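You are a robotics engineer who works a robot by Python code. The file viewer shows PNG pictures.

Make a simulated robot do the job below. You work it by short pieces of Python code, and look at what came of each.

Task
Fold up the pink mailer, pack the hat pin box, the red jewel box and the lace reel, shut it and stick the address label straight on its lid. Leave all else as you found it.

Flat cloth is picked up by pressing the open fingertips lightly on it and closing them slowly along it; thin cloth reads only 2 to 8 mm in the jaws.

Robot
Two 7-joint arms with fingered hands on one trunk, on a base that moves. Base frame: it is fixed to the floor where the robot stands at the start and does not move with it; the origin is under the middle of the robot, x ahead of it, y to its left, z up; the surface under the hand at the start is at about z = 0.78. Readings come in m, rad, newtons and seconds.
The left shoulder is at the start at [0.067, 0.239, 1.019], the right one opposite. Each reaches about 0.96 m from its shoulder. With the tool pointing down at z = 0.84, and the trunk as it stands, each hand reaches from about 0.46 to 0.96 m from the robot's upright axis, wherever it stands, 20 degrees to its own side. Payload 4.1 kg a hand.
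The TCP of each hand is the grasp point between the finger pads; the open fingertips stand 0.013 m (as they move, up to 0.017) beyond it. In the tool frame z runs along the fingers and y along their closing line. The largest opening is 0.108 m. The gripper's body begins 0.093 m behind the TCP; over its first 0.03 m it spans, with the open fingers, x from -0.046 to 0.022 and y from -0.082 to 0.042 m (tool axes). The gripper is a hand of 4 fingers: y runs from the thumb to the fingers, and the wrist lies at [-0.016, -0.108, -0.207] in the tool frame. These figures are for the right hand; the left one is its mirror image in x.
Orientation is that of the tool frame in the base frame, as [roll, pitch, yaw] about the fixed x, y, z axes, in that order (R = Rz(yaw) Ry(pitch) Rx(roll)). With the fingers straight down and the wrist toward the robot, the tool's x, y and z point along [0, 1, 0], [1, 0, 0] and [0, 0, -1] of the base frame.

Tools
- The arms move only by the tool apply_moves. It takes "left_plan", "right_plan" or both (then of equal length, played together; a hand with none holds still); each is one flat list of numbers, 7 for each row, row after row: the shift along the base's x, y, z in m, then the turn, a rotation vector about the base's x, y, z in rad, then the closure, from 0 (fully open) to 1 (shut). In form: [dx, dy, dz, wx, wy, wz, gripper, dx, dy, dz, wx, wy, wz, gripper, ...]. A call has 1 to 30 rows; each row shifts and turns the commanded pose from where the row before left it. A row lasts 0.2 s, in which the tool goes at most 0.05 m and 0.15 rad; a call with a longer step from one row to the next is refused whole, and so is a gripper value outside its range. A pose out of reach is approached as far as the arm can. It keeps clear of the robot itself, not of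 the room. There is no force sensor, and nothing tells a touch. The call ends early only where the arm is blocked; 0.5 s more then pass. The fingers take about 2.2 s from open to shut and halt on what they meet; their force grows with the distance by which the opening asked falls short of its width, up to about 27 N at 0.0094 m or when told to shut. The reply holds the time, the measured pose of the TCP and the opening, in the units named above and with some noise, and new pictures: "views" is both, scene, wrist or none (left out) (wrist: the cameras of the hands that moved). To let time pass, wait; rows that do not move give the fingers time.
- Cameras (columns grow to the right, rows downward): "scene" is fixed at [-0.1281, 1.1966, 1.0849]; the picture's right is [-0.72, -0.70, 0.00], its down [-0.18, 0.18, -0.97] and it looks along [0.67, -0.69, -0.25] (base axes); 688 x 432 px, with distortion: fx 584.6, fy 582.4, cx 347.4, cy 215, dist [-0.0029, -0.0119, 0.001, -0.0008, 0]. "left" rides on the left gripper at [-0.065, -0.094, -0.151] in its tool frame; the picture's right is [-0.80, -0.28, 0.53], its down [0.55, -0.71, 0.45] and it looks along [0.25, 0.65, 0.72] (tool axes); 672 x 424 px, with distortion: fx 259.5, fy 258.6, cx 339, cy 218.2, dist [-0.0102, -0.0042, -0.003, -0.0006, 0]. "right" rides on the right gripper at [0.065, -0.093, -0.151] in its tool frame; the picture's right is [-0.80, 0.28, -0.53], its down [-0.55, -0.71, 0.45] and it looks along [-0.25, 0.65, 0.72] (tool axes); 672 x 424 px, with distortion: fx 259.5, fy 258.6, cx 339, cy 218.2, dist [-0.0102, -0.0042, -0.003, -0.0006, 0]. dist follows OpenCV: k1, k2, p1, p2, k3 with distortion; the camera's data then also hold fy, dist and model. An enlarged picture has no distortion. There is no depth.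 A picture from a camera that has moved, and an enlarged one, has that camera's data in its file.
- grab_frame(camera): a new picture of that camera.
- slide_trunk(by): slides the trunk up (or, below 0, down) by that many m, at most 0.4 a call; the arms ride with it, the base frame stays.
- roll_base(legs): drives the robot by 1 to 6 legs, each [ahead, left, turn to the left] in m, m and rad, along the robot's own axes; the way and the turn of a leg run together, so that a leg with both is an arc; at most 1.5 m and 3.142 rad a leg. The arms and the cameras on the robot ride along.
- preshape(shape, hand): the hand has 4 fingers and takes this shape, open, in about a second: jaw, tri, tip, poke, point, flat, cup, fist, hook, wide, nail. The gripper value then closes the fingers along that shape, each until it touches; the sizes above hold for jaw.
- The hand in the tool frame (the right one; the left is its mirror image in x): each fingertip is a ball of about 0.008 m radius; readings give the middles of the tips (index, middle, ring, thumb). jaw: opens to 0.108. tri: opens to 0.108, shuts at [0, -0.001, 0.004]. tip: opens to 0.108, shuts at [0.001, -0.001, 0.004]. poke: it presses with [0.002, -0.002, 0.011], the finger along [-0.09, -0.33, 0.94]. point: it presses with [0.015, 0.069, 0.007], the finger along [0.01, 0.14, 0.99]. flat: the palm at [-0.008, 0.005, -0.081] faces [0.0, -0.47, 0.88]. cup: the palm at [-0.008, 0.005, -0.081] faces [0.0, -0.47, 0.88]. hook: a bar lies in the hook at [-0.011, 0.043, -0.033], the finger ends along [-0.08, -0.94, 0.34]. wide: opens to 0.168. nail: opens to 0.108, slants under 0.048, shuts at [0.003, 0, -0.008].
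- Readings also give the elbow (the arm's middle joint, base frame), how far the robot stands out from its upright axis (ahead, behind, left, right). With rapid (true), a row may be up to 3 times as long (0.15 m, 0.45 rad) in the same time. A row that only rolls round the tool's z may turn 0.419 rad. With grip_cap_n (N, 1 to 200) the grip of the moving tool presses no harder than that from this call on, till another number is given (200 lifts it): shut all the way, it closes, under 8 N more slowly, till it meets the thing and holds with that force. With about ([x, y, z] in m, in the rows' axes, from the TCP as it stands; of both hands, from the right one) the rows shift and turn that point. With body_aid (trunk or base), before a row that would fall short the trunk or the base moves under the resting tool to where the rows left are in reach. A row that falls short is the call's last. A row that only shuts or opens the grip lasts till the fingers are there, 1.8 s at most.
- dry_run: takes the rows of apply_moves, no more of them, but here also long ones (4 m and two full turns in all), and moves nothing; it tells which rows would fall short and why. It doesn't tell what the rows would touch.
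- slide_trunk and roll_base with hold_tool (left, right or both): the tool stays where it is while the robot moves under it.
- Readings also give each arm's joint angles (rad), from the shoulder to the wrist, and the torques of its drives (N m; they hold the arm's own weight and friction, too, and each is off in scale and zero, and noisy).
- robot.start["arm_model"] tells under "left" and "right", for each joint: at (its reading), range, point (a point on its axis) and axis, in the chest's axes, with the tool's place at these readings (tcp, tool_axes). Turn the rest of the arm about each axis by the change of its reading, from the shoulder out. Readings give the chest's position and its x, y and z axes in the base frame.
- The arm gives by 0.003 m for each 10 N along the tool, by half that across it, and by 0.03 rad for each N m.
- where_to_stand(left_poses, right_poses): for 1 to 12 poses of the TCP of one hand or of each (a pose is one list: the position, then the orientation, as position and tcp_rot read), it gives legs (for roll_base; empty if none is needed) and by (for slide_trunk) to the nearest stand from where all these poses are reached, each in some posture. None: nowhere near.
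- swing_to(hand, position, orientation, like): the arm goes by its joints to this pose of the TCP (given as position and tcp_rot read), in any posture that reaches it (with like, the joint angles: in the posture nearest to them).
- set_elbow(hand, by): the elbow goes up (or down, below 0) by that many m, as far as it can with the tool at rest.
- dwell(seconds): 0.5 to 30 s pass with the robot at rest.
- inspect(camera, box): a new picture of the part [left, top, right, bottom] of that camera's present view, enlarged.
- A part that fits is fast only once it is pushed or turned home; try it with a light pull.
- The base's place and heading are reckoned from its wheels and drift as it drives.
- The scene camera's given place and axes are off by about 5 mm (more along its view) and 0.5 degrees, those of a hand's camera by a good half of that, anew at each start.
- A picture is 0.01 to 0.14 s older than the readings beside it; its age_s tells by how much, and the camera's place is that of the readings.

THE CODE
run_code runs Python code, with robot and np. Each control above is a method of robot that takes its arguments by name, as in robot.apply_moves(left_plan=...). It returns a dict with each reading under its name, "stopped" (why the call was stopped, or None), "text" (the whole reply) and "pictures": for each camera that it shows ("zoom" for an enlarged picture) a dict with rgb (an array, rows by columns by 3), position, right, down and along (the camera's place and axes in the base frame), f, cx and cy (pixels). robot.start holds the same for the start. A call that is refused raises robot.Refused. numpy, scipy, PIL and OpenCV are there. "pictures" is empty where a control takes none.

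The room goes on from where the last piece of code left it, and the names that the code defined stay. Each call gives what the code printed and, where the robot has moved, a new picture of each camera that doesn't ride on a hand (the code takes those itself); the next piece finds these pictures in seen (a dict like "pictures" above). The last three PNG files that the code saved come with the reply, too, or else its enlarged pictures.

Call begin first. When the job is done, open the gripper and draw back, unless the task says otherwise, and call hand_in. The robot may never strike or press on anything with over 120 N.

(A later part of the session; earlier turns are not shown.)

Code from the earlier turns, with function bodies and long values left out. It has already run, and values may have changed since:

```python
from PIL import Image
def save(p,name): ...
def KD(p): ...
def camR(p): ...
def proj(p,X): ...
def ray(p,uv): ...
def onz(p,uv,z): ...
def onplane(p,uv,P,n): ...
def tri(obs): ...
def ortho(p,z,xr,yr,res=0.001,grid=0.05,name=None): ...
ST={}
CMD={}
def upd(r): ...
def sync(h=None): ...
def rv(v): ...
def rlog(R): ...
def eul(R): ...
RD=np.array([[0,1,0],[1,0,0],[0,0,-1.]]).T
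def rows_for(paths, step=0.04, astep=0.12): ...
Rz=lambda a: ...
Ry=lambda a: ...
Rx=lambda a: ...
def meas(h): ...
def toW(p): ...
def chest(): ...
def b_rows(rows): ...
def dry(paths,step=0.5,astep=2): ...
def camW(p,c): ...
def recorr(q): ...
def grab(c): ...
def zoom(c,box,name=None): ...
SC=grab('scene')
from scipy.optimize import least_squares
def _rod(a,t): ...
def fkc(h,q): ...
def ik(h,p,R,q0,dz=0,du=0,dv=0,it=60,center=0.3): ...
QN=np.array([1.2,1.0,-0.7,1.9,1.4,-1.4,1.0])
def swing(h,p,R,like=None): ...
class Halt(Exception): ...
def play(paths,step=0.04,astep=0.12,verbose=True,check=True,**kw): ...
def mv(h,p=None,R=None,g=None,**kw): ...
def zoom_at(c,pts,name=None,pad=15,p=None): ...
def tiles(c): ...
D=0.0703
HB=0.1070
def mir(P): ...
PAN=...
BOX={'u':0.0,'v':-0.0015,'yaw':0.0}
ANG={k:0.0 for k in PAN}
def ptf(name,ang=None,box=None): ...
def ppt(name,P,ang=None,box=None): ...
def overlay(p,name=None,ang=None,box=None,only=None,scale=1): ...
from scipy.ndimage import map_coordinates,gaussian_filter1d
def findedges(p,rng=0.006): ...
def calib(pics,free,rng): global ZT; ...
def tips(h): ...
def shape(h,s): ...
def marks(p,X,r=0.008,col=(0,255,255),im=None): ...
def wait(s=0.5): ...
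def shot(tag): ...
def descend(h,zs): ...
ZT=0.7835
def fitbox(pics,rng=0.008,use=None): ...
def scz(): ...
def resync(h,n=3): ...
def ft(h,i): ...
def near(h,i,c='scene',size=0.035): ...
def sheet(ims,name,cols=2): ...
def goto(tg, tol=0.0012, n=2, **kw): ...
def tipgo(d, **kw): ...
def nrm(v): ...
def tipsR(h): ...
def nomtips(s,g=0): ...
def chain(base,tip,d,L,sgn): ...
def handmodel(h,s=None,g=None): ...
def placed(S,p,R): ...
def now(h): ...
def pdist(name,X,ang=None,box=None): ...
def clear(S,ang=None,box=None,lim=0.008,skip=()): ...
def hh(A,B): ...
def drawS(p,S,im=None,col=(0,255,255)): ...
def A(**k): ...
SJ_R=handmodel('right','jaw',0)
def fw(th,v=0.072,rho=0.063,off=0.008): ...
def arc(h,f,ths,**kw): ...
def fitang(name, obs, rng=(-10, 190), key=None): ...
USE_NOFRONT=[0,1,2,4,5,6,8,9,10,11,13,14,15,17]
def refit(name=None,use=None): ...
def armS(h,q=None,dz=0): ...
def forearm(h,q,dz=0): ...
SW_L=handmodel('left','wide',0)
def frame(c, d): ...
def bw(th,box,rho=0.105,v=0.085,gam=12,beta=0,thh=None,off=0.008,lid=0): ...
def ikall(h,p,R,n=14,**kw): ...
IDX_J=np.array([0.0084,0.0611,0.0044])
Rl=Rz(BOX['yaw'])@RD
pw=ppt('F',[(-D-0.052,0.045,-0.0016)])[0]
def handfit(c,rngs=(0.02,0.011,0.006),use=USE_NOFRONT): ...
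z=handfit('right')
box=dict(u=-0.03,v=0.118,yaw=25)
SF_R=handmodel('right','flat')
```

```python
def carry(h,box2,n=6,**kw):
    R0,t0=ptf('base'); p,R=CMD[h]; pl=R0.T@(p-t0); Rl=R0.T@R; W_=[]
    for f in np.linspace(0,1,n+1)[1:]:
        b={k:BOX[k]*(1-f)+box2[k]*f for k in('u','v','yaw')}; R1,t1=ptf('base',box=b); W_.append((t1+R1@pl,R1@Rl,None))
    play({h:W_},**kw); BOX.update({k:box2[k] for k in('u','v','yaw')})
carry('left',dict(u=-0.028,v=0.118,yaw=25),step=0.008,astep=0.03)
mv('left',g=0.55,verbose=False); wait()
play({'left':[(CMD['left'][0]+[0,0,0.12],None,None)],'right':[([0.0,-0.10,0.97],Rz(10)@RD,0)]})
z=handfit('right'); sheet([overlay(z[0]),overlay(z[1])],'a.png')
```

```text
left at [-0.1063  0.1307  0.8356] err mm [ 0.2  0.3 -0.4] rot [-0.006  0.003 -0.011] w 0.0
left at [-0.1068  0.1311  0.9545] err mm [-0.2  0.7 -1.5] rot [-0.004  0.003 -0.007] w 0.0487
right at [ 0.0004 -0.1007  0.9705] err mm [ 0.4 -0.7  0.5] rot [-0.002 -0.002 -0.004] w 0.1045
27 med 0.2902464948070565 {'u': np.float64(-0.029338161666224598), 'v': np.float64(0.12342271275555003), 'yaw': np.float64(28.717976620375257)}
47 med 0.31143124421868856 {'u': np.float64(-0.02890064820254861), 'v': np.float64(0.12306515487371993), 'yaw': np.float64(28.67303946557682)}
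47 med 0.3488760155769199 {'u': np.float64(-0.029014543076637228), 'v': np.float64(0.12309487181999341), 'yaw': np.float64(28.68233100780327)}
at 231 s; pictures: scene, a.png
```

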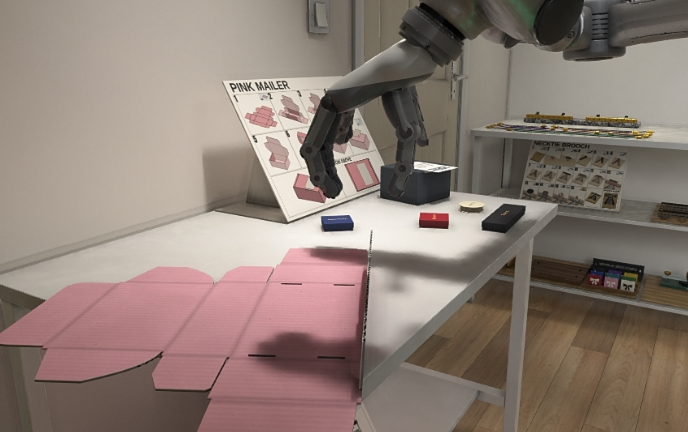

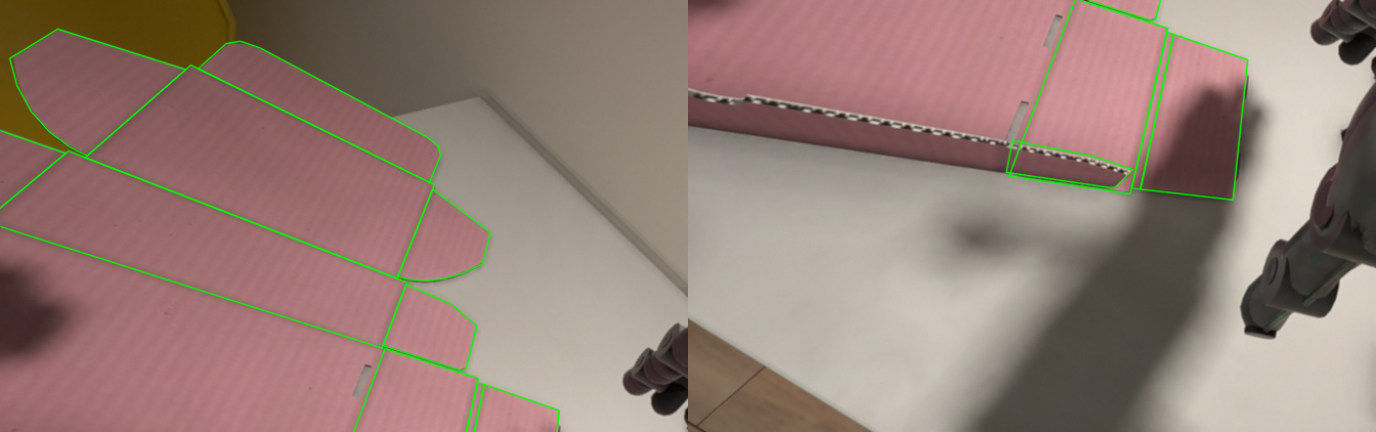

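```python
def bdir(x): return Rz(BOX['yaw'])@np.array(x,float)
mv('left',[-0.02,0.32,1.10],Rz(-30)@RD,0,verbose=False); shape('left','wide')
p0,R0=bw(-6,BOX,thh=5,beta=5,v=0.088)
pa=p0+bdir([-0.02,0.11,0.24])
sol=ikall('left',pa,R0)
for q,m,el in sol: print(np.round(q,2),round(m,2),el)
print(ST['left_joint angles'])
```

```text
[ 0.22  0.84  0.04  1.34 -0.53  1.13 -1.68] 0.87 [-0.4625  0.5148  0.9145]
[ 0.28  0.6   0.57  1.65  2.1  -1.32  2.06] 0.69 [-0.4377  0.4573  0.8691]
[ 1.09  1.51 -1.62  1.33 -2.35 -1.27  0.8 ] 0.51 [-0.403   0.5833  1.194 ]
[1.77, 1.573, -1.58, 2.056, 1.712, -0.869, 0.344]
at 234 s; pictures: scene
```

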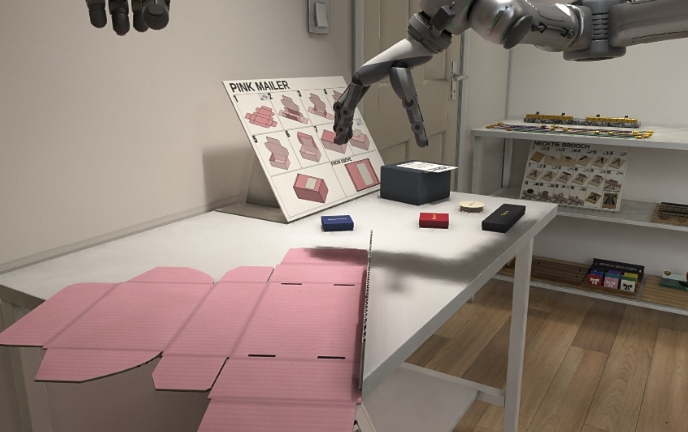

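```python
def sweep(h,q1,S):
    q0=np.array(ST[h+'_joint angles']); c,C=chest(); o=now('right' if h=='left' else 'left')
    for f in np.linspace(0,1,9):
        q=q0*(1-f)+q1*f; P,T,_,_=fkc(h,q); X=np.vstack([placed(S,c+C@P,C@T),forearm(h,q)]); print(round(f,2),c+C@P,'minz %.3f'%(X[:,2]-X[:,3]).min(),hh(X,o))
q1=[s for s in sol if s[0][4]<-2][0][0]; sweep('left',q1,SW_L)
swing('left',pa,R0,like=q1)
```

```text
0.0 [-0.0224  0.3197  1.1005] minz 1.111 index~camera 326
0.12 [0.044  0.4281 1.1179] minz 1.125 camera~camera 377
0.25 [0.0824 0.5198 1.1633] minz 1.163 forearm~camera 406
0.38 [0.0954 0.5757 1.2226] minz 1.154 forearm~camera 433
0.5 [0.0909 0.5861 1.2747] minz 1.121 forearm~camera 431
0.62 [0.0767 0.5546 1.297 ] minz 1.090 forearm~camera 440
0.75 [0.0566 0.4989 1.272 ] minz 1.049 palm~camera 465
0.88 [0.0273 0.4454 1.1942] minz 0.985 ring~camera 419
1.0 [-0.0189  0.4216  1.075 ] minz 0.933 ring tip~camera 418
Traceback (most recent call last):
  File "code56", line 7, in <module>
    swing('left',pa,R0,like=q1)
    ~~~~~^^^^^^^^^^^^^^^^^^^^^^
  File "code15", line 4, in swing
    r=upd(robot.swing_to(hand=h,position=list(map(float,RW@np.array(p)+OW)),orientation=eul(RW@R),like=list(map(float,like))))
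          ~~~~~~~~~~~~~~^^^^^^^^^^^^^^^^^^^^^^^^^^^^^^^^^^^^^^^^^^^^^^^^^^^^^^^^^^^^^^^^^^^^^^^^^^^^^^^^^^^^^^^^^^^^^^^^^^^^^
Refused: it found no way there; nothing moved
at 234 s; pictures: scene
```

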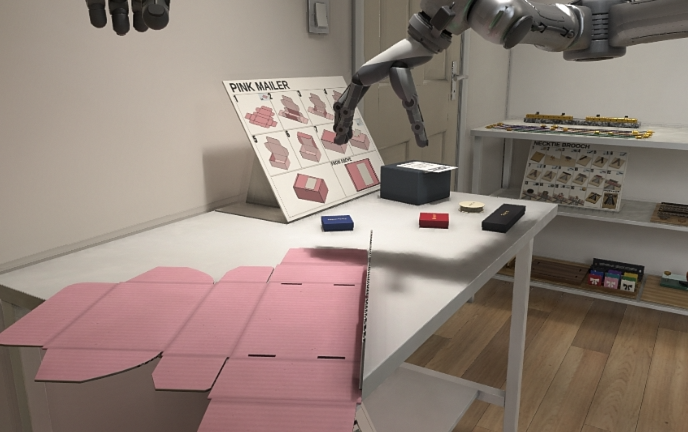

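```python
def swingq(h,q1,n=3):
    q0=np.array(ST[h+'_joint angles'])
    for f in np.linspace(0,1,n+1)[1:]:
        q=q0*(1-f)+np.array(q1)*f; P,T,_,_=fkc(h,q); c,C=chest(); U,_,V=np.linalg.svd(C@T); swing(h,c+C@P,U@V,like=q)
swingq('left',q1)
RH=lambda: Rz(88+BOX['yaw'])@Ry(-1)@RD
ph=ppt('base',[(-0.022,0.035,0.008)])[0]-RH()@IDX_J
play({'right':[(ph+[0,0,0.14],RH(),0),(ph+[0,0,0.05],RH(),0)]}); goto({'right':(ph+[0,0,0.012],RH())}); print(clear(now('right'),lim=0.02))
descend('right',[0.795,0.784])
```

```text
left swung [0.0941 0.5617 1.2026] [1.532, 1.557, -1.562, 1.826, 0.368, -1.019, 0.48] None
Traceback (most recent call last):
  File "code57", line 6, in <module>
    swingq('left',q1)
    ~~~~~~^^^^^^^^^^^
  File "code57", line 5, in swingq
    q=q0*(1-f)+np.array(q1)*f; P,T,_,_=fkc(h,q); c,C=chest(); U,_,V=np.linalg.svd(C@T); swing(h,c+C@P,U@V,like=q)
                                                                                        ~~~~~^^^^^^^^^^^^^^^^^^^^
  File "code15", line 4, in swing
    r=upd(robot.swing_to(hand=h,position=list(map(float,RW@np.array(p)+OW)),orientation=eul(RW@R),like=list(map(float,like))))
          ~~~~~~~~~~~~~~^^^^^^^^^^^^^^^^^^^^^^^^^^^^^^^^^^^^^^^^^^^^^^^^^^^^^^^^^^^^^^^^^^^^^^^^^^^^^^^^^^^^^^^^^^^^^^^^^^^^^
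Refused: it found no way there; nothing moved
at 237 s; pictures: scene
```

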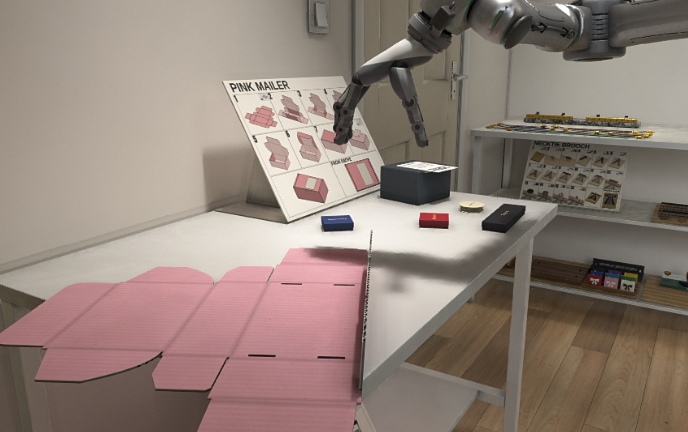

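```python
def qpath(h,q1,n=8):
    q0=np.array(ST[h+'_joint angles']); c,C=chest(); W_=[]
    for f in np.linspace(0,1,n+1)[1:]:
        P,T,_,_=fkc(h,q0*(1-f)+np.array(q1)*f); U,_,V=np.linalg.svd(C@T); W_.append((c+C@P,U@V,None))
    return W_
print(dry({'left':qpath('left',q1)}))
```

```text
every row is in reach
at 237 s; pictures: scene
```

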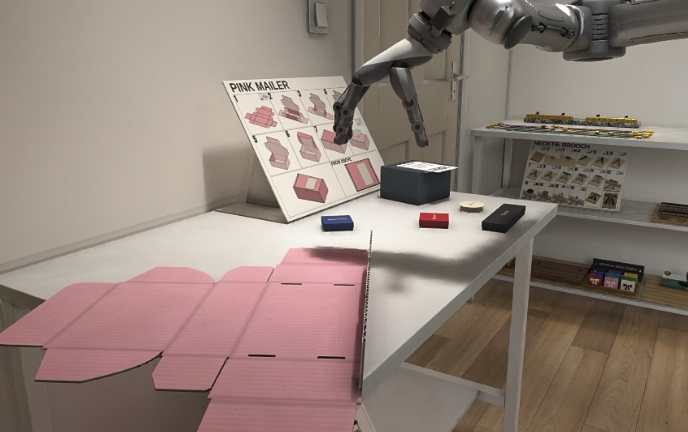

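```python
print(SC['position'], toW(ST['left_elbow']))
mv('right',[-0.02,-0.08,1.0],Rz(110)@Ry(-15)@RD)
r_=grab('right'); uv=proj(r_,SC['position']); print(uv); Image.fromarray(marks(r_,SC['position'],0.03)).save('a.png')
```

```text
[-0.417   0.6505  1.0831] [-0.4006  0.5652  1.2728]
right at [-0.0213 -0.0809  1.0011] err mm [-1.3 -0.9  1.1] rot [-0.001  0.005 -0.007] w 0.1045
[[356.6828  36.333 ]]
at 241 s; pictures: scene, a.png
```

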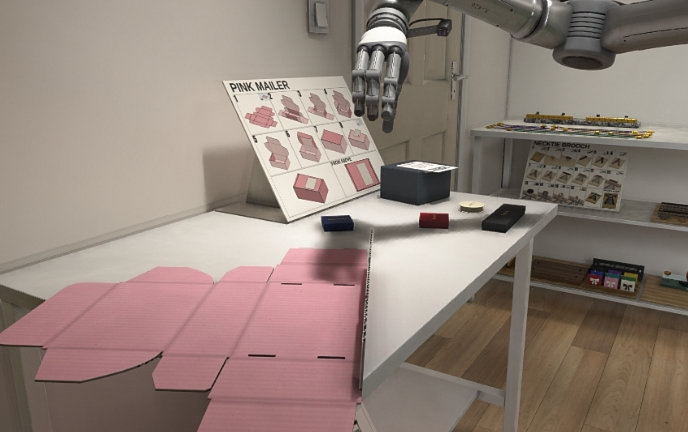

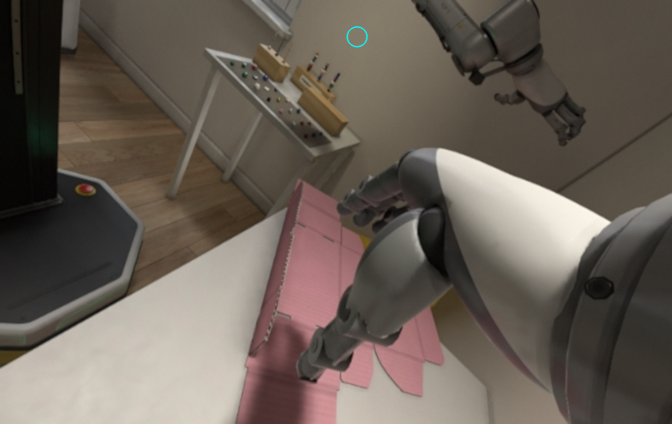

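```python
W_=qpath('left',q1)
for i in range(0,8,2):
    play({'left':W_[i:i+2]}); print(ST['left_joint angles'],toW(ST['left_elbow']))
RH=lambda: Rz(88+BOX['yaw'])@Ry(-1)@RD
ph=ppt('base',[(-0.022,0.035,0.008)])[0]-RH()@IDX_J
play({'right':[(ph+[0,0,0.14],RH(),0),(ph+[0,0,0.05],RH(),0)]}); goto({'right':(ph+[0,0,0.012],RH())}); print(clear(now('right'),lim=0.02))
descend('right',[0.795,0.784])
```

```text
left at [0.0842 0.5852 1.2808] err mm [-1.1 -1.1  0.4] rot [-0.     0.002 -0.002] w 0.1658
[1.403, 1.559, -1.522, 1.728, -0.297, -1.091, 0.52] [-0.4029  0.5758  1.2463]
left at [0.065  0.5378 1.2992] err mm [-0.7 -0.5 -0.9] rot [-0.002  0.002  0.   ] w 0.1658
[1.34, 1.552, -1.606, 1.607, -0.976, -1.15, 0.621] [-0.402   0.5765  1.2312]
left at [0.0347 0.4624 1.2283] err mm [-1.1  1.2 -1.3] rot [-0.    -0.001 -0.006] w 0.1658
[1.292, 1.536, -1.714, 1.473, -1.646, -1.237, 0.721] [-0.4003  0.5784  1.2224]
left at [-0.0202  0.4222  1.0743] err mm [-1.   0.5 -1.3] rot [ 0.002  0.004 -0.002] w 0.1658
[1.321, 1.506, -1.946, 1.344, -2.238, -1.339, 0.74] [-0.3941  0.5787  1.2148]
right at [-0.032   0.0928  0.8481] err mm [-1.9  0.5  3.3] rot [ 0.002  0.005 -0.004] w 0.1045
right at [-0.0289  0.0923  0.807 ] err [ 1.3 -0.   0.2]
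['base~index tip 13', 'base~middle tip 13', 'base~ring tip 17', 'base~thumb tip 12', 'base~thumb 19', 'SR~thumb tip 18', 'table~thumb tip 15']
0.7950 meas 0.7946 tips z [0.7922 0.792  0.7956 0.7908] tq [22.18, 4.93, 8.26, 3.45, -0.48, 0.38, -0.11]
0.7840 meas 0.7940 tips z [0.7921 0.7922 0.7959 0.7898] tq [14.05, 4.31, 0.32, 0.48, -1.55, -0.3, -0.24]
at 254 s; pictures: scene
```

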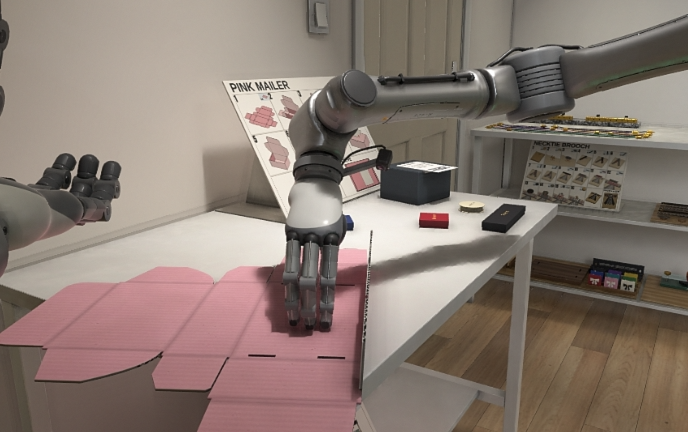

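```python
def check(h,W_,angs=None,lim=0.012,S=None):
    q=np.array(ST[h+'_joint angles']); S=handmodel(h) if S is None else S; o=now('right' if h=='left' else 'left')
    for i,w in enumerate(W_):
        p,R=w[0],w[1]; q,e,m,el=ik(h,p,R,q,center=0.0,it=30); X=np.vstack([placed(S,p,R),forearm(h,q)])
        print(i,p,'e%.3f m%.2f'%(e,m),clear(X,angs[i] if angs else None,lim=lim),hh(X,o))
W_=[(p0+bdir([0,0.11,0.12]),R0,None),(p0+bdir([0,0.11,0.0]),R0,None),(p0+bdir([0,0.05,-0.002]),R0,None),(p0,R0,None)]
check('left',W_)
ths=[0,10,20,30,45,60,75,95]
def bwA(th): return bw(th,BOX,thh=np.interp(th,[0,20,45,90,135],[5,20,45,85,120]),beta=np.interp(th,[0,45,90,135],[5,0,-10,-15]),v=0.085,rho=np.interp(th,[0,60,135],[0.105,0.1,0.095]))
check('left',[bwA(t) for t in ths],[A(B=t) for t in ths],lim=0.003)
print(clear(now('right'),A(B=95),lim=0.02))
```

```text
0 [-0.0013  0.4311  0.955 ] e0.000 m0.48 [] ring tip~ring 196
1 [-0.0013  0.4311  0.835 ] e0.000 m0.30 [] ring tip~ring tip 202
2 [0.0275 0.3785 0.833 ] e0.000 m0.40 ['flL~index tip 11'] ring tip~ring tip 163
3 [0.0515 0.3346 0.835 ] e0.000 m0.48 ['lid~index tip 9', 'lid~middle tip 12', 'flL~index tip 10'] ring tip~ring tip 139
0 [0.0544 0.3328 0.8459] e0.000 m0.50 ['lid~index tip -2', 'lid~middle tip 1'] ring tip~ring tip 137
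1 [0.0463 0.3282 0.8635] e0.000 m0.48 ['lid~index tip -1', 'lid~middle tip 1'] ring tip~ring tip 135
2 [0.0357 0.3223 0.8797] e0.000 m0.48 ['lid~index tip -0', 'lid~middle tip 1'] ring tip~ring 131
3 [0.02   0.3135 0.8926] e0.000 m0.48 ['lid~index tip -0', 'lid~middle tip 1'] ring tip~ring 126
4 [-0.0066  0.2987  0.9057] e0.000 m0.52 ['lid~index tip -0', 'lid~middle tip 1'] ring tip~ring 113
5 [-0.0332  0.2833  0.9137] e0.000 m0.48 ['lid~index tip 0', 'lid~middle tip 1'] ring tip~ring 98
6 [-0.0612  0.267   0.9141] e0.000 m0.40 ['lid~index tip 1', 'lid~middle tip 1', 'lid~ring tip 3'] ring tip~ring 83
7 [-0.0978  0.2456  0.9021] e0.000 m0.33 ['lid~index tip 2', 'lid~middle tip 1', 'lid~ring tip 2'] ring tip~ring 62
['base~index tip 1', 'base~index 9', 'base~middle tip 1', 'base~middle 9', 'base~ring tip 4', 'base~ring 13', 'base~thumb tip -2', 'base~thumb 6', 'lid~palm 19', 'lid~wrist 19', 'flR~wrist 15', 'SR~thumb tip 12', 'SR~thumb 17', 'table~thumb tip 2']
at 254 s; pictures: none, as the robot has not moved
```

```python
play({'left':W_[:2]},step=0.03); print(ST['left_joint angles'],toW(ST['left_elbow']), tips('left'))
goto({'left':W_[1][:2]}); play({'left':W_[2:]},step=0.015); print(clear(now('left'),lim=0.015))
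a=grab('left'); 
arc('left',bwA,[0,5,10,15,20,25,30,35,40,45],step=0.012); print(ST['left_joint angles'],toW(ST['left_elbow']),ST['left_fingertips'])
sheet([overlay(a),overlay(grab('left'),ang=A(B=45)),overlay(grab('right'),ang=A(B=45)),overlay(grab('scene'),ang=A(B=45))],'a.png')
```

```text
left at [-0.0011  0.433   0.8355] err mm [0.2 1.8 0.5] rot [-0.001  0.001 -0.002] w 0.1658
[0.834, 0.93, -1.799, 0.49, -2.18, -1.686, 0.761] [-0.3147  0.4907  0.9934] [[ 0.044   0.3921  0.7638]
 [ 0.029   0.382   0.7612]
 [ 0.0124  0.3743  0.7564]
 [-0.0562  0.4917  0.8796]]
left at [-0.002   0.4307  0.8344] err [-0.7 -0.4 -0.6]
left at [0.0499 0.3337 0.8356] err mm [-1.6 -1.   0.6] rot [-0.001 -0.002 -0.001] w 0.1658
['lid~index tip 8', 'lid~index 15', 'lid~middle tip 11', 'flL~index tip 10', 'flL~index 15', 'flL~middle tip 13', 'table~ring tip 11']
left at [-0.0089  0.298   0.9061] err mm [-2.3 -0.6  0.4] rot [ 0.005 -0.005  0.006] w 0.1664
[1.114, 1.038, -1.888, 0.951, -2.339, -1.454, -0.017] [-0.2821  0.4965  1.0933] [[-0.0085, 0.0897, -0.0196], [0.0101, 0.0922, -0.0187], [0.028, 0.0924, -0.0237], [0.0095, -0.09, -0.0156]]
at 264 s; pictures: scene, a.png
```

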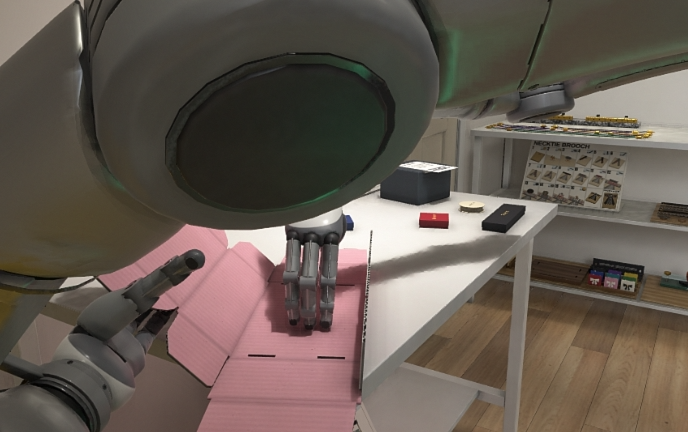

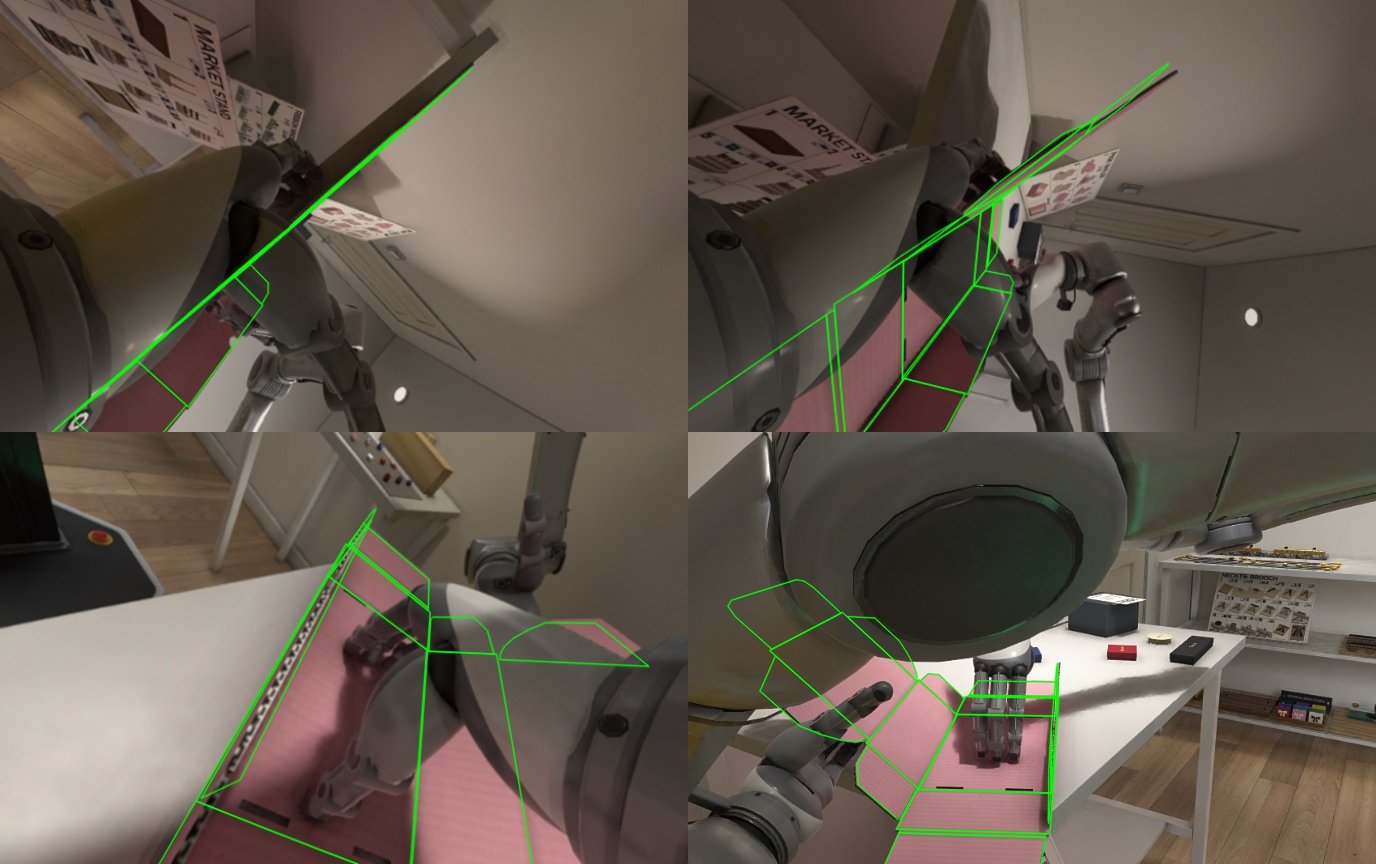

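```python
arc('left',bwA,[50,55,60,65,70,75,80,85],step=0.012); print(ST['left_joint angles'],toW(ST['left_elbow']))
a=grab('left'); b=grab('scene')
arc('left',bwA,[75,65,55,45,38],step=0.012); wait(1)
sheet([overlay(a,ang=A(B=85)),overlay(b,ang=A(B=85)),overlay(grab('left'),ang=A(B=48)),overlay(grab('scene'),ang=A(B=48))],'a.png')
```

```text
left at [-0.0816  0.2557  0.9094] err mm [-1.7 -0.4 -0.4] rot [ 0.001 -0.005  0.003] w 0.1657
[1.302, 1.244, -1.958, 1.398, -2.567, -1.108, -0.585] [-0.3125  0.5331  1.1754]
left at [0.0035 0.3048 0.9022] err mm [-2.7 -1.   1.6] rot [ 0.006 -0.001 -0.001] w 0.1663
at 270 s; pictures: scene, a.png
```

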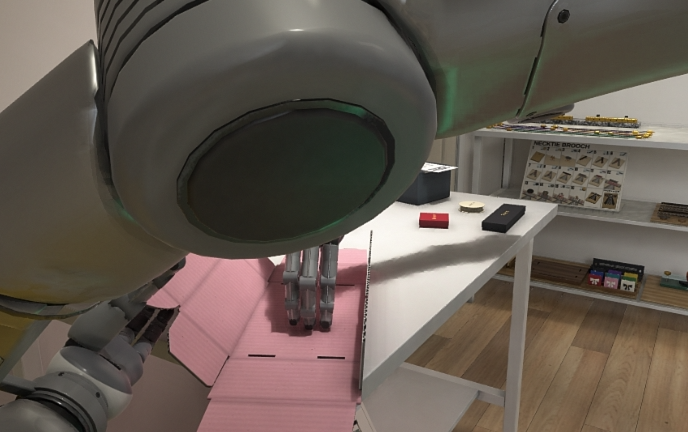

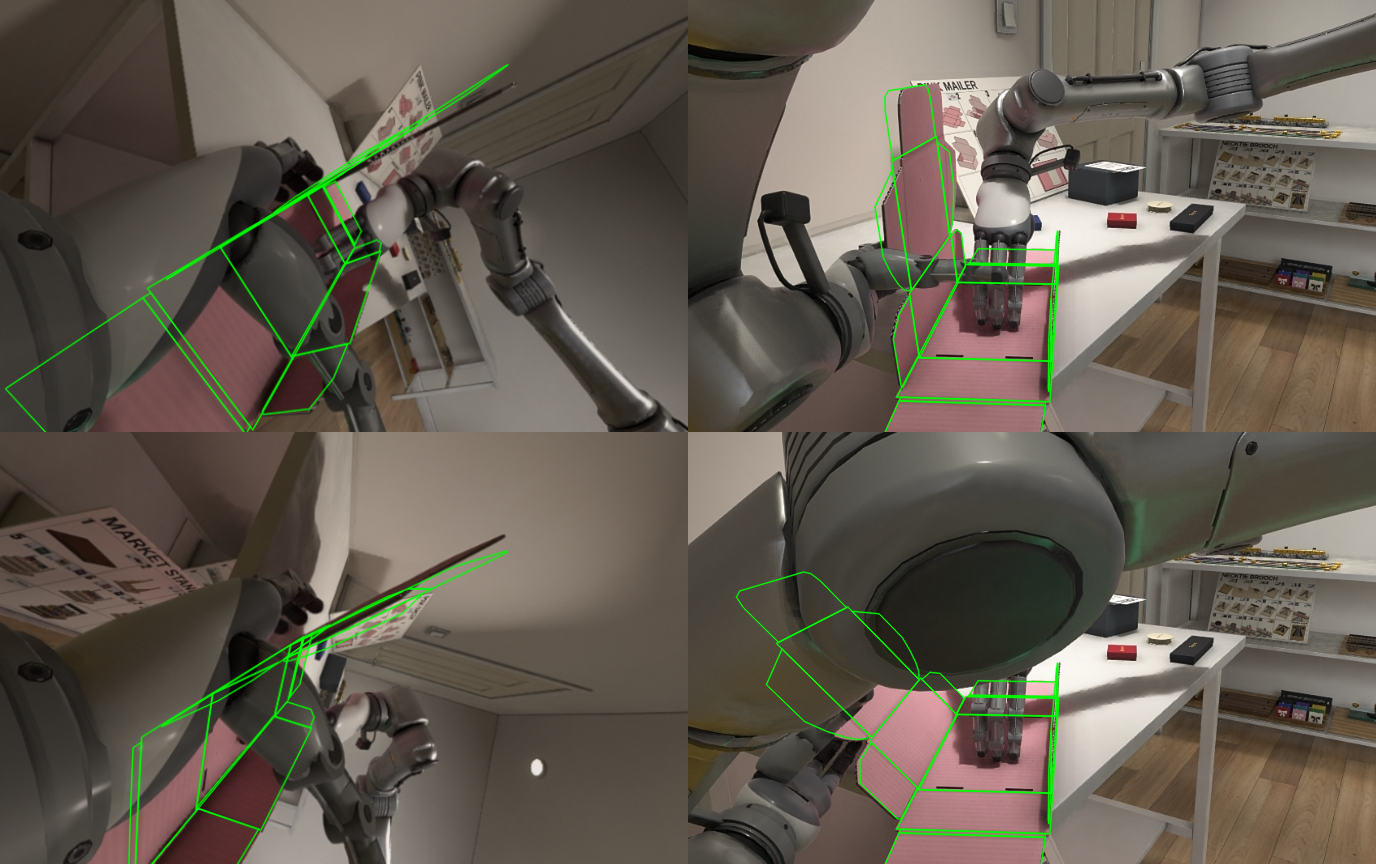

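```python
ANG['B']=50
arc('left',bwA,[45,52],step=0.012)
SP_R=handmodel('right','point'); IDX_P=np.array([0.015,0.068,0.0])
for yaw,pit in [(30,-12),(20,-12),(30,-20),(20,-20)]:
    R=Rz(yaw+BOX['yaw'])@Ry(pit)@RD; p=ppt('base',[(-0.0815,0.04,0.006)])[0]-R@IDX_P
    q,e,m,el=ik('right',p,R,QN); S=np.vstack([placed(SP_R,p,R),forearm('right',q)]); pl,Rl=bwA(135)
    print(yaw,pit,np.round(q,2),round(e,3),round(m,2),el, clear(S,A(B=135,lid=6),lim=0.02),hh(S,placed(SW_L,pl,Rl)))
ths=[100,110,120,130,138]
check('left',[bwA(t) for t in ths],[A(B=t) for t in ths],lim=0.01)
```

```text
left at [-0.0215  0.2907  0.9096] err mm [-2.8 -1.  -0.8] rot [ 0.008 -0.001  0.   ] w 0.1664
30 -12 [ 0.7   0.59 -1.21  2.14  0.39 -0.96  0.64] 0.0 0.37 [-0.2979 -0.4048  0.9059] ['base~index tip 4', 'base~index 11', 'F~index tip 1', 'F~index 4', 'F~ring 19', 'table~index tip 1'] index~index tip 93
20 -12 [ 0.68  0.55 -1.27  2.17  0.19 -1.1   0.87] 0.0 0.35 [-0.3026 -0.3903  0.8924] ['base~index tip 4', 'base~index 11', 'F~index tip 1', 'F~index 4', 'table~index tip 1'] index~index tip 93
30 -20 [ 0.58  0.6  -1.18  2.11  0.25 -0.8   0.61] 0.0 0.4 [-0.3338 -0.4143  0.879 ] ['base~index tip 4', 'base~index 11', 'F~index tip 1', 'F~index 5', 'table~index tip 1'] index~index tip 99
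20 -20 [ 0.54  0.54 -1.22  2.13  0.01 -0.95  0.83] 0.0 0.38 [-0.3464 -0.3974  0.8597] ['base~index tip 4', 'base~index 11', 'F~index tip 1', 'F~index 5', 'table~index tip 1'] index~index tip 99
0 [-0.1063  0.2407  0.897 ] e0.000 m0.28 ['B~ring tip 4', 'B~ring 10', 'lid~index tip 2', 'lid~index 9', 'lid~middle tip 0', 'lid~middle 7', 'lid~ring tip 2', 'lid~ring 8', 'flL~index tip 9', 'flL~middle tip 6', 'flL~middle 8', 'flL~ring tip 3', 'flL~ring 8'] middle tip~ring 57
1 [-0.1224  0.2314  0.8844] e0.000 m0.27 ['B~ring tip 3', 'B~ring 9', 'lid~index tip 3', 'lid~index 9', 'lid~middle tip 0', 'lid~middle 7', 'lid~ring tip 1', 'lid~ring 7', 'flL~middle tip 6', 'flL~middle 8', 'flL~ring tip 3', 'flL~ring 7'] middle tip~ring 47
2 [-0.1365  0.2232  0.8689] e0.000 m0.28 ['B~ring tip 2', 'B~ring 8', 'lid~index tip 4', 'lid~middle tip 0', 'lid~middle 7', 'lid~ring tip 0', 'lid~ring 7', 'eBL~ring tip 10', 'flL~middle tip 6', 'flL~middle 8', 'flL~ring tip 2', 'flL~ring 7'] middle tip~ring 38
3 [-0.1485  0.2161  0.8507] e0.000 m0.30 ['B~ring tip 1', 'B~ring 7', 'lid~index tip 4', 'lid~middle tip 0', 'lid~middle 7', 'lid~ring tip -0', 'lid~ring 6', 'eBL~ring tip 9', 'flL~middle tip 6', 'flL~middle 8', 'flL~ring tip 1', 'flL~ring 6'] middle tip~ring 33
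4 [-0.1568  0.2113  0.8375] e0.000 m0.33 ['B~ring tip 0', 'B~ring 6', 'lid~index tip 6', 'lid~middle tip 0', 'lid~middle 7', 'lid~ring tip -2', 'lid~ring 5', 'eBL~ring tip 8', 'eBL~ring 9', 'flL~middle tip 6', 'flL~middle 8', 'flL~ring tip 0', 'flL~ring 5'] middle tip~ring 31
at 271 s; pictures: scene
```

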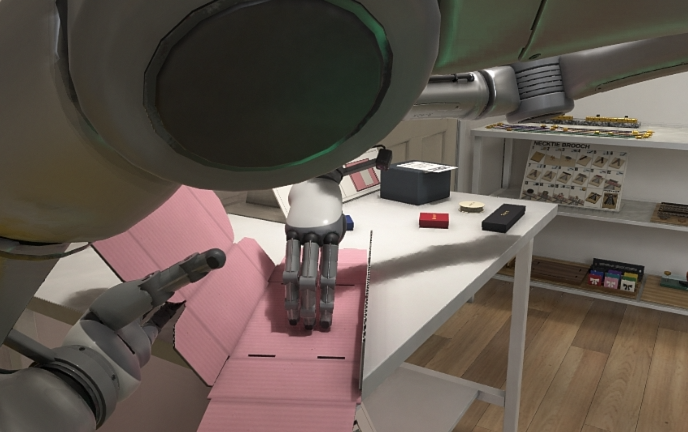

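```python
def bwB(th): return bw(th,BOX,thh=np.interp(th,[0,20,45,90,135],[5,20,45,88,125]),beta=np.interp(th,[0,45,90,135],[5,0,-8,-12]),v=0.083,rho=np.interp(th,[50,100,135],[0.114,0.098,0.090]))
play({'left':[(*bwA(40),None),(*bwB(40),None),(*bwB(51),None)]},step=0.012)
mv('right',CMD['right'][0]+[0,0,0.11],step=0.02,verbose=False)
Rs=Rz(30+BOX['yaw'])@Ry(-12)@RD
mv('right',ppt('base',[(-0.10,0.0,0.14)])[0]-Rs@IDX_P,Rs,verbose=False); shape('right','point')
a=grab('right'); b=grab('scene'); sheet([overlay(a),overlay(b)],'a.png'); print(toW(ST['right_elbow']))
```

```text
left at [-0.0129  0.2951  0.9197] err mm [-3.5  0.5  0.4] rot [ 0.002  0.002 -0.001] w 0.1664
[-0.2588 -0.4593  1.0104]
at 279 s; pictures: scene, a.png
```

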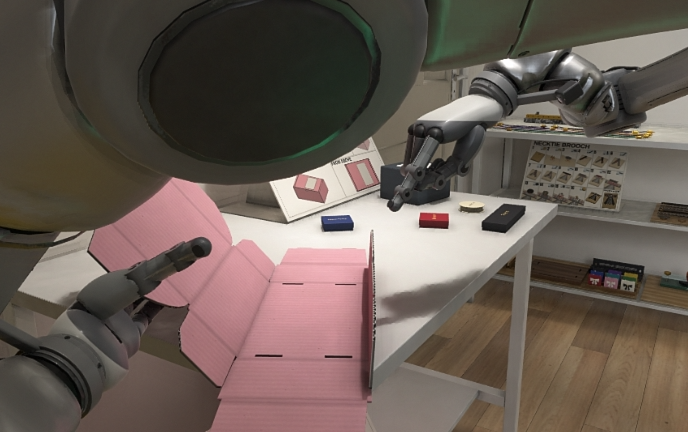

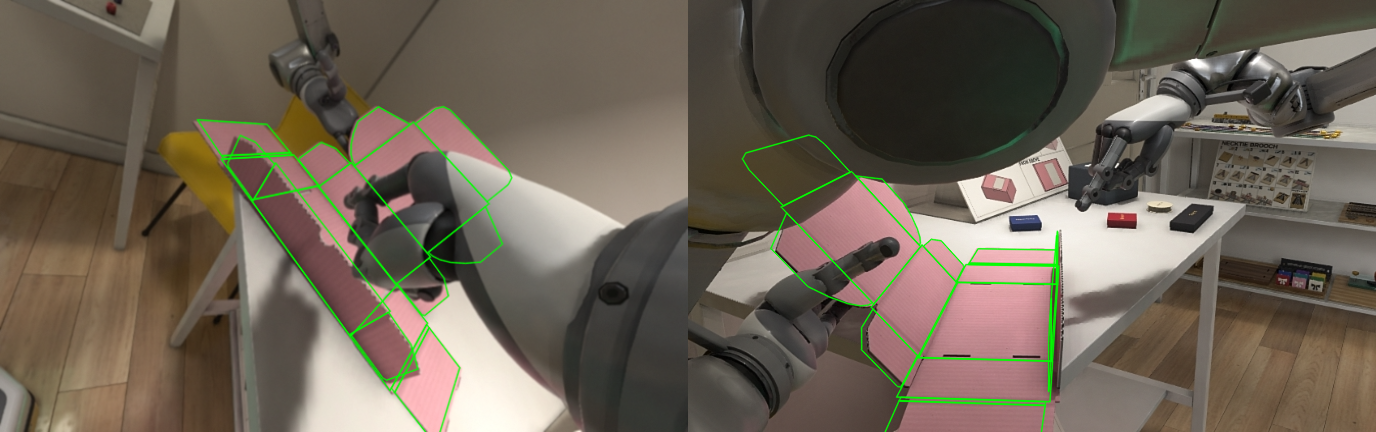

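```python
TH_B=0.003
def build_edges():
    E=[]
    for k,(par,hg,P) in PAN.items():
        if k=='base': continue
        P=np.array(P); c=P.mean(0); hs=[hg]+[v[1] for kk,v in PAN.items() if v[0]==k]
        for i in range(len(P)):
            a,b=P[i],P[(i+1)%len(P)]; L=np.linalg.norm(b-a)
            if L<0.012: continue
            t=(b-a)/L; n=np.array([t[1],-t[0]]); n*=np.sign(n@(a-c))
            if any(abs((a-np.array(o))@np.array([ax[1],-ax[0]]))<1e-4 and abs(t@np.array([ax[1],-ax[0]]))<1e-3 for o,ax in hs): continue
            for s in np.arange(0.004,L-0.003,0.006):
                x=a+t*s
                if k=='F' and abs(x[1])<0.014: continue
                if k[0]=='I' and abs(x[1])>0.25 and 0.02<abs(x[0])<0.054: continue
                E.append((k,x,n,t))
    return E
EDG=build_edges()
def visible(p,X,own):
    o=np.array(p['position']); ok=np.ones(len(X),bool); V=X-o
    for k in PAN:
        R,t=ptf(k); ol=(o-t)@R; Vl=V@R; s=(-0.0015-ol[2])/np.where(abs(Vl[:,2])<1e-9,1e-9,Vl[:,2]); Hh=ol+Vl*s[:,None]
        P=np.array(PAN[k][2]); E=np.roll(P,-1,0)-P; w=Hh[:,None,:2]-P[None]; cr=E[None,:,0]*w[...,1]-E[None,:,1]*w[...,0]
        ok&=~(((cr>=0).all(1)|(cr<=0).all(1))&(s>0)&(s<0.995)&(own!=k))
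    for S in p.get('occ',[]):
        W_=S[:,:3]-o; L=np.linalg.norm(V,axis=1); U=V/L[:,None]; s=U@W_.T; d2=(W_**2).sum(1)[None]-s**2
        m=np.linalg.norm(W_,axis=1)>S[:,3]+0.02
        ok&=~((d2<(S[None,:,3]+0.004)**2)&(s>0)&(s<L[:,None])&m[None]).any(1)
    return ok
def occ(p):
    p['occ']=[now('left'),now('right'),forearm('left',None),forearm('right',None)]; return p
def detect(p,rng,only=None):
    im=p['rgb'].astype(float); pk=(im[...,0]-im[...,1])/(im[...,0]+25); pk[im[...,2]<0.55*im[...,1]]=0; H,W_=pk.shape; out=[]
    E=[e for e in EDG if only is None or e[0] in only]; TF={k:ptf(k) for k in PAN}; o=np.array(p['position'])
    F3=[]
    for k,x,n,t in E:
        R,tt=TF[k]; X=R@np.r_[x,0]+tt; cs=(o-X)@R[:,2]/np.linalg.norm(o-X); F3.append((np.r_[x,0 if cs>0 else -TH_B],abs(cs)))
    X=np.array([TF[e[0]][0]@f[0]+TF[e[0]][1] for e,f in zip(E,F3)]); vis=visible(p,X,np.array([e[0] for e in E])); UV=proj(p,X)
    for (k,x,n,t),(x3,cs),Xw,v,uv in zip(E,F3,X,vis,UV):
        if not v or cs<0.12 or uv.min()<5 or uv[0]>W_-6 or uv[1]>H-6: continue
        R=TF[k][0]; a=proj(p,[Xw+R@np.r_[t,0]*0.002,Xw+R@np.r_[n,0]*0.002])-uv; m=nrm([a[0,1],-a[0,0]]); m*=np.sign(m@a[1])
        sc=p['f']/((Xw-o)@p['along']); r=max(rng*sc,3.5); ts=np.arange(-r-2,r+2,0.4); Q=uv+ts[:,None]*m
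        s=gaussian_filter1d(map_coordinates(pk,[Q[:,1],Q[:,0]],order=1,mode='nearest'),1.2); thr=0.14
        c=[i for i in range(5,len(s)-3) if s[i-1]>=thr>s[i] and s[i-5]>0.17 and s[i:i+8].min()<0.11]
        if not c: continue
        i=min(c,key=lambda i:abs(ts[i])); out.append((k,x3,Q[i]-0.2*m,m,sc))
    return out
def track(pics,free=('u','v','yaw'),rngs=(0.012,0.006,0.003),only=None,verbose=True):
    get=lambda k:(BOX.get(k,ZT) if k in('u','v','yaw','z') else ANG[k]); unit=lambda k:0.001 if k in('u','v','z') else 0.5
    def put(x):
        for k,a in zip(free,x): (BOX if k in('u','v','yaw','z') else ANG)[k]=float(a*unit(k))
    for rng in rngs:
        obs=[]
        for p in pics:
            d=detect(p,rng,only)
            for k in set(e[0] for e in d):
                dd=[e for e in d if e[0]==k]; obs.append((p,k,*[np.array([e[j] for e in dd]) for j in range(1,5)]))
        x0=np.array([get(k)/unit(k) for k in free])
        def res(x):
            put(x); return np.concatenate([((proj(p,ppt(k,X))-uv)*m).sum(1)/sc*1e3 for p,k,X,uv,m,sc in obs]+[(x-x0)*0.03])
        s=least_squares(res,x0,loss='cauchy',f_scale=rng*250); r=res(s.x)
    if verbose:
        cnt={}
        for o in obs: cnt[o[1]]=cnt.get(o[1],0)+len(o[2])
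        print('n',len(r),'med %.2f'%np.median(np.abs(r)),{k:round(get(k),4 if k in 'uvz' else 1) for k in free},cnt)
def look(cs=('scene','left','right')):
    out=[]
    allp=np.vstack([ppt(k,PAN[k][2]) for k in PAN])
    for c in cs:
        g=occ(grab(c)); uv=proj(g,allp); ok=uv[:,0]>-5000
        out.append(occ(zoom_at(c,allp[ok],pad=15,p=g)) if c=='scene' else g)
    return out
P=look(); track(P,('u','v','yaw','F','B','lid')); sheet([overlay(p) for p in P],'a.png')
```

```text
n 269 med 0.76 {'u': -0.0315, 'v': 0.1212, 'yaw': 30.0, 'F': 85.9, 'B': 51.4, 'lid': -1.4} {'IR': 61, 'SR': 26, 'eBR': 4, 'flL': 29, 'IL': 39, 'eBL': 26, 'SL': 26, 'F': 5, 'eFL': 15, 'eFR': 13, 'tuck': 19}
at 279 s; pictures: a.png
```

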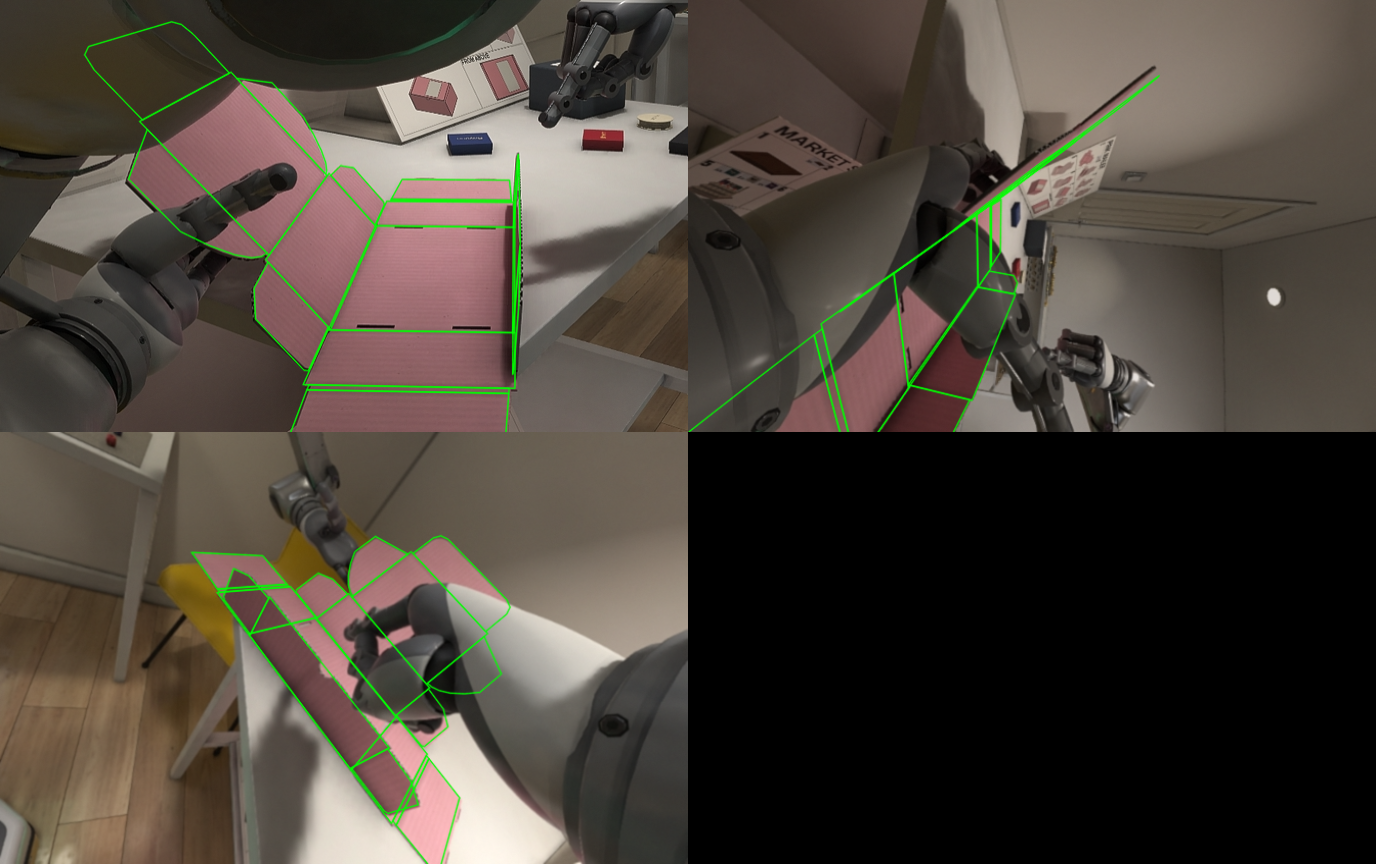

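```python
Rs=Rz(30+BOX['yaw'])@Ry(-12)@RD; wait(); IP=ft('right',0); print(IP)
goto({'right':(ppt('base',[(-0.095,0.045,0.02)])[0]-Rs@IP,Rs)},step=0.025)
tipgo({'right':(IP,[ppt('base',[(-0.090,0.045,0.0075)])[0],ppt('base',[(-0.083,0.045,0.0075)])[0]],None)},step=0.005); print(tips('right')[0],clear(now('right')))
arc('left',bwB,[55,60,65,70,75,80],step=0.01); ANG['B']=78
P=look(); track(P,('u','v','yaw','F','B','lid')); sheet([overlay(p) for p in P],'a.png')
```

```text
[0.0136 0.0646 0.0034]
right at [-0.156   0.0508  0.7926] err [ 0.5  0.4 -0.8]
right at [-0.1486  0.0571  0.7804] err mm [-2.6  0.6 -0.5] rot [-0.003 -0.003 -0.001] w 0.0
[-0.1295  0.1192  0.791 ] ['F~index tip 5', 'F~index 7', 'table~index tip 3']
left at [-0.0772  0.2573  0.9134] err mm [-1.1  0.4 -0.4] rot [ 0.005 -0.002  0.008] w 0.1664
n 248 med 0.56 {'u': -0.0326, 'v': 0.1213, 'yaw': 33.3, 'F': 79.1, 'B': 79.0, 'lid': -3.7} {'tuck': 17, 'IR': 34, 'F': 52, 'eBR': 6, 'eFL': 26, 'flL': 11, 'IL': 19, 'eBL': 6, 'flR': 16, 'SL': 16, 'SR': 13, 'eFR': 26}
at 288 s; pictures: scene, a.png
```

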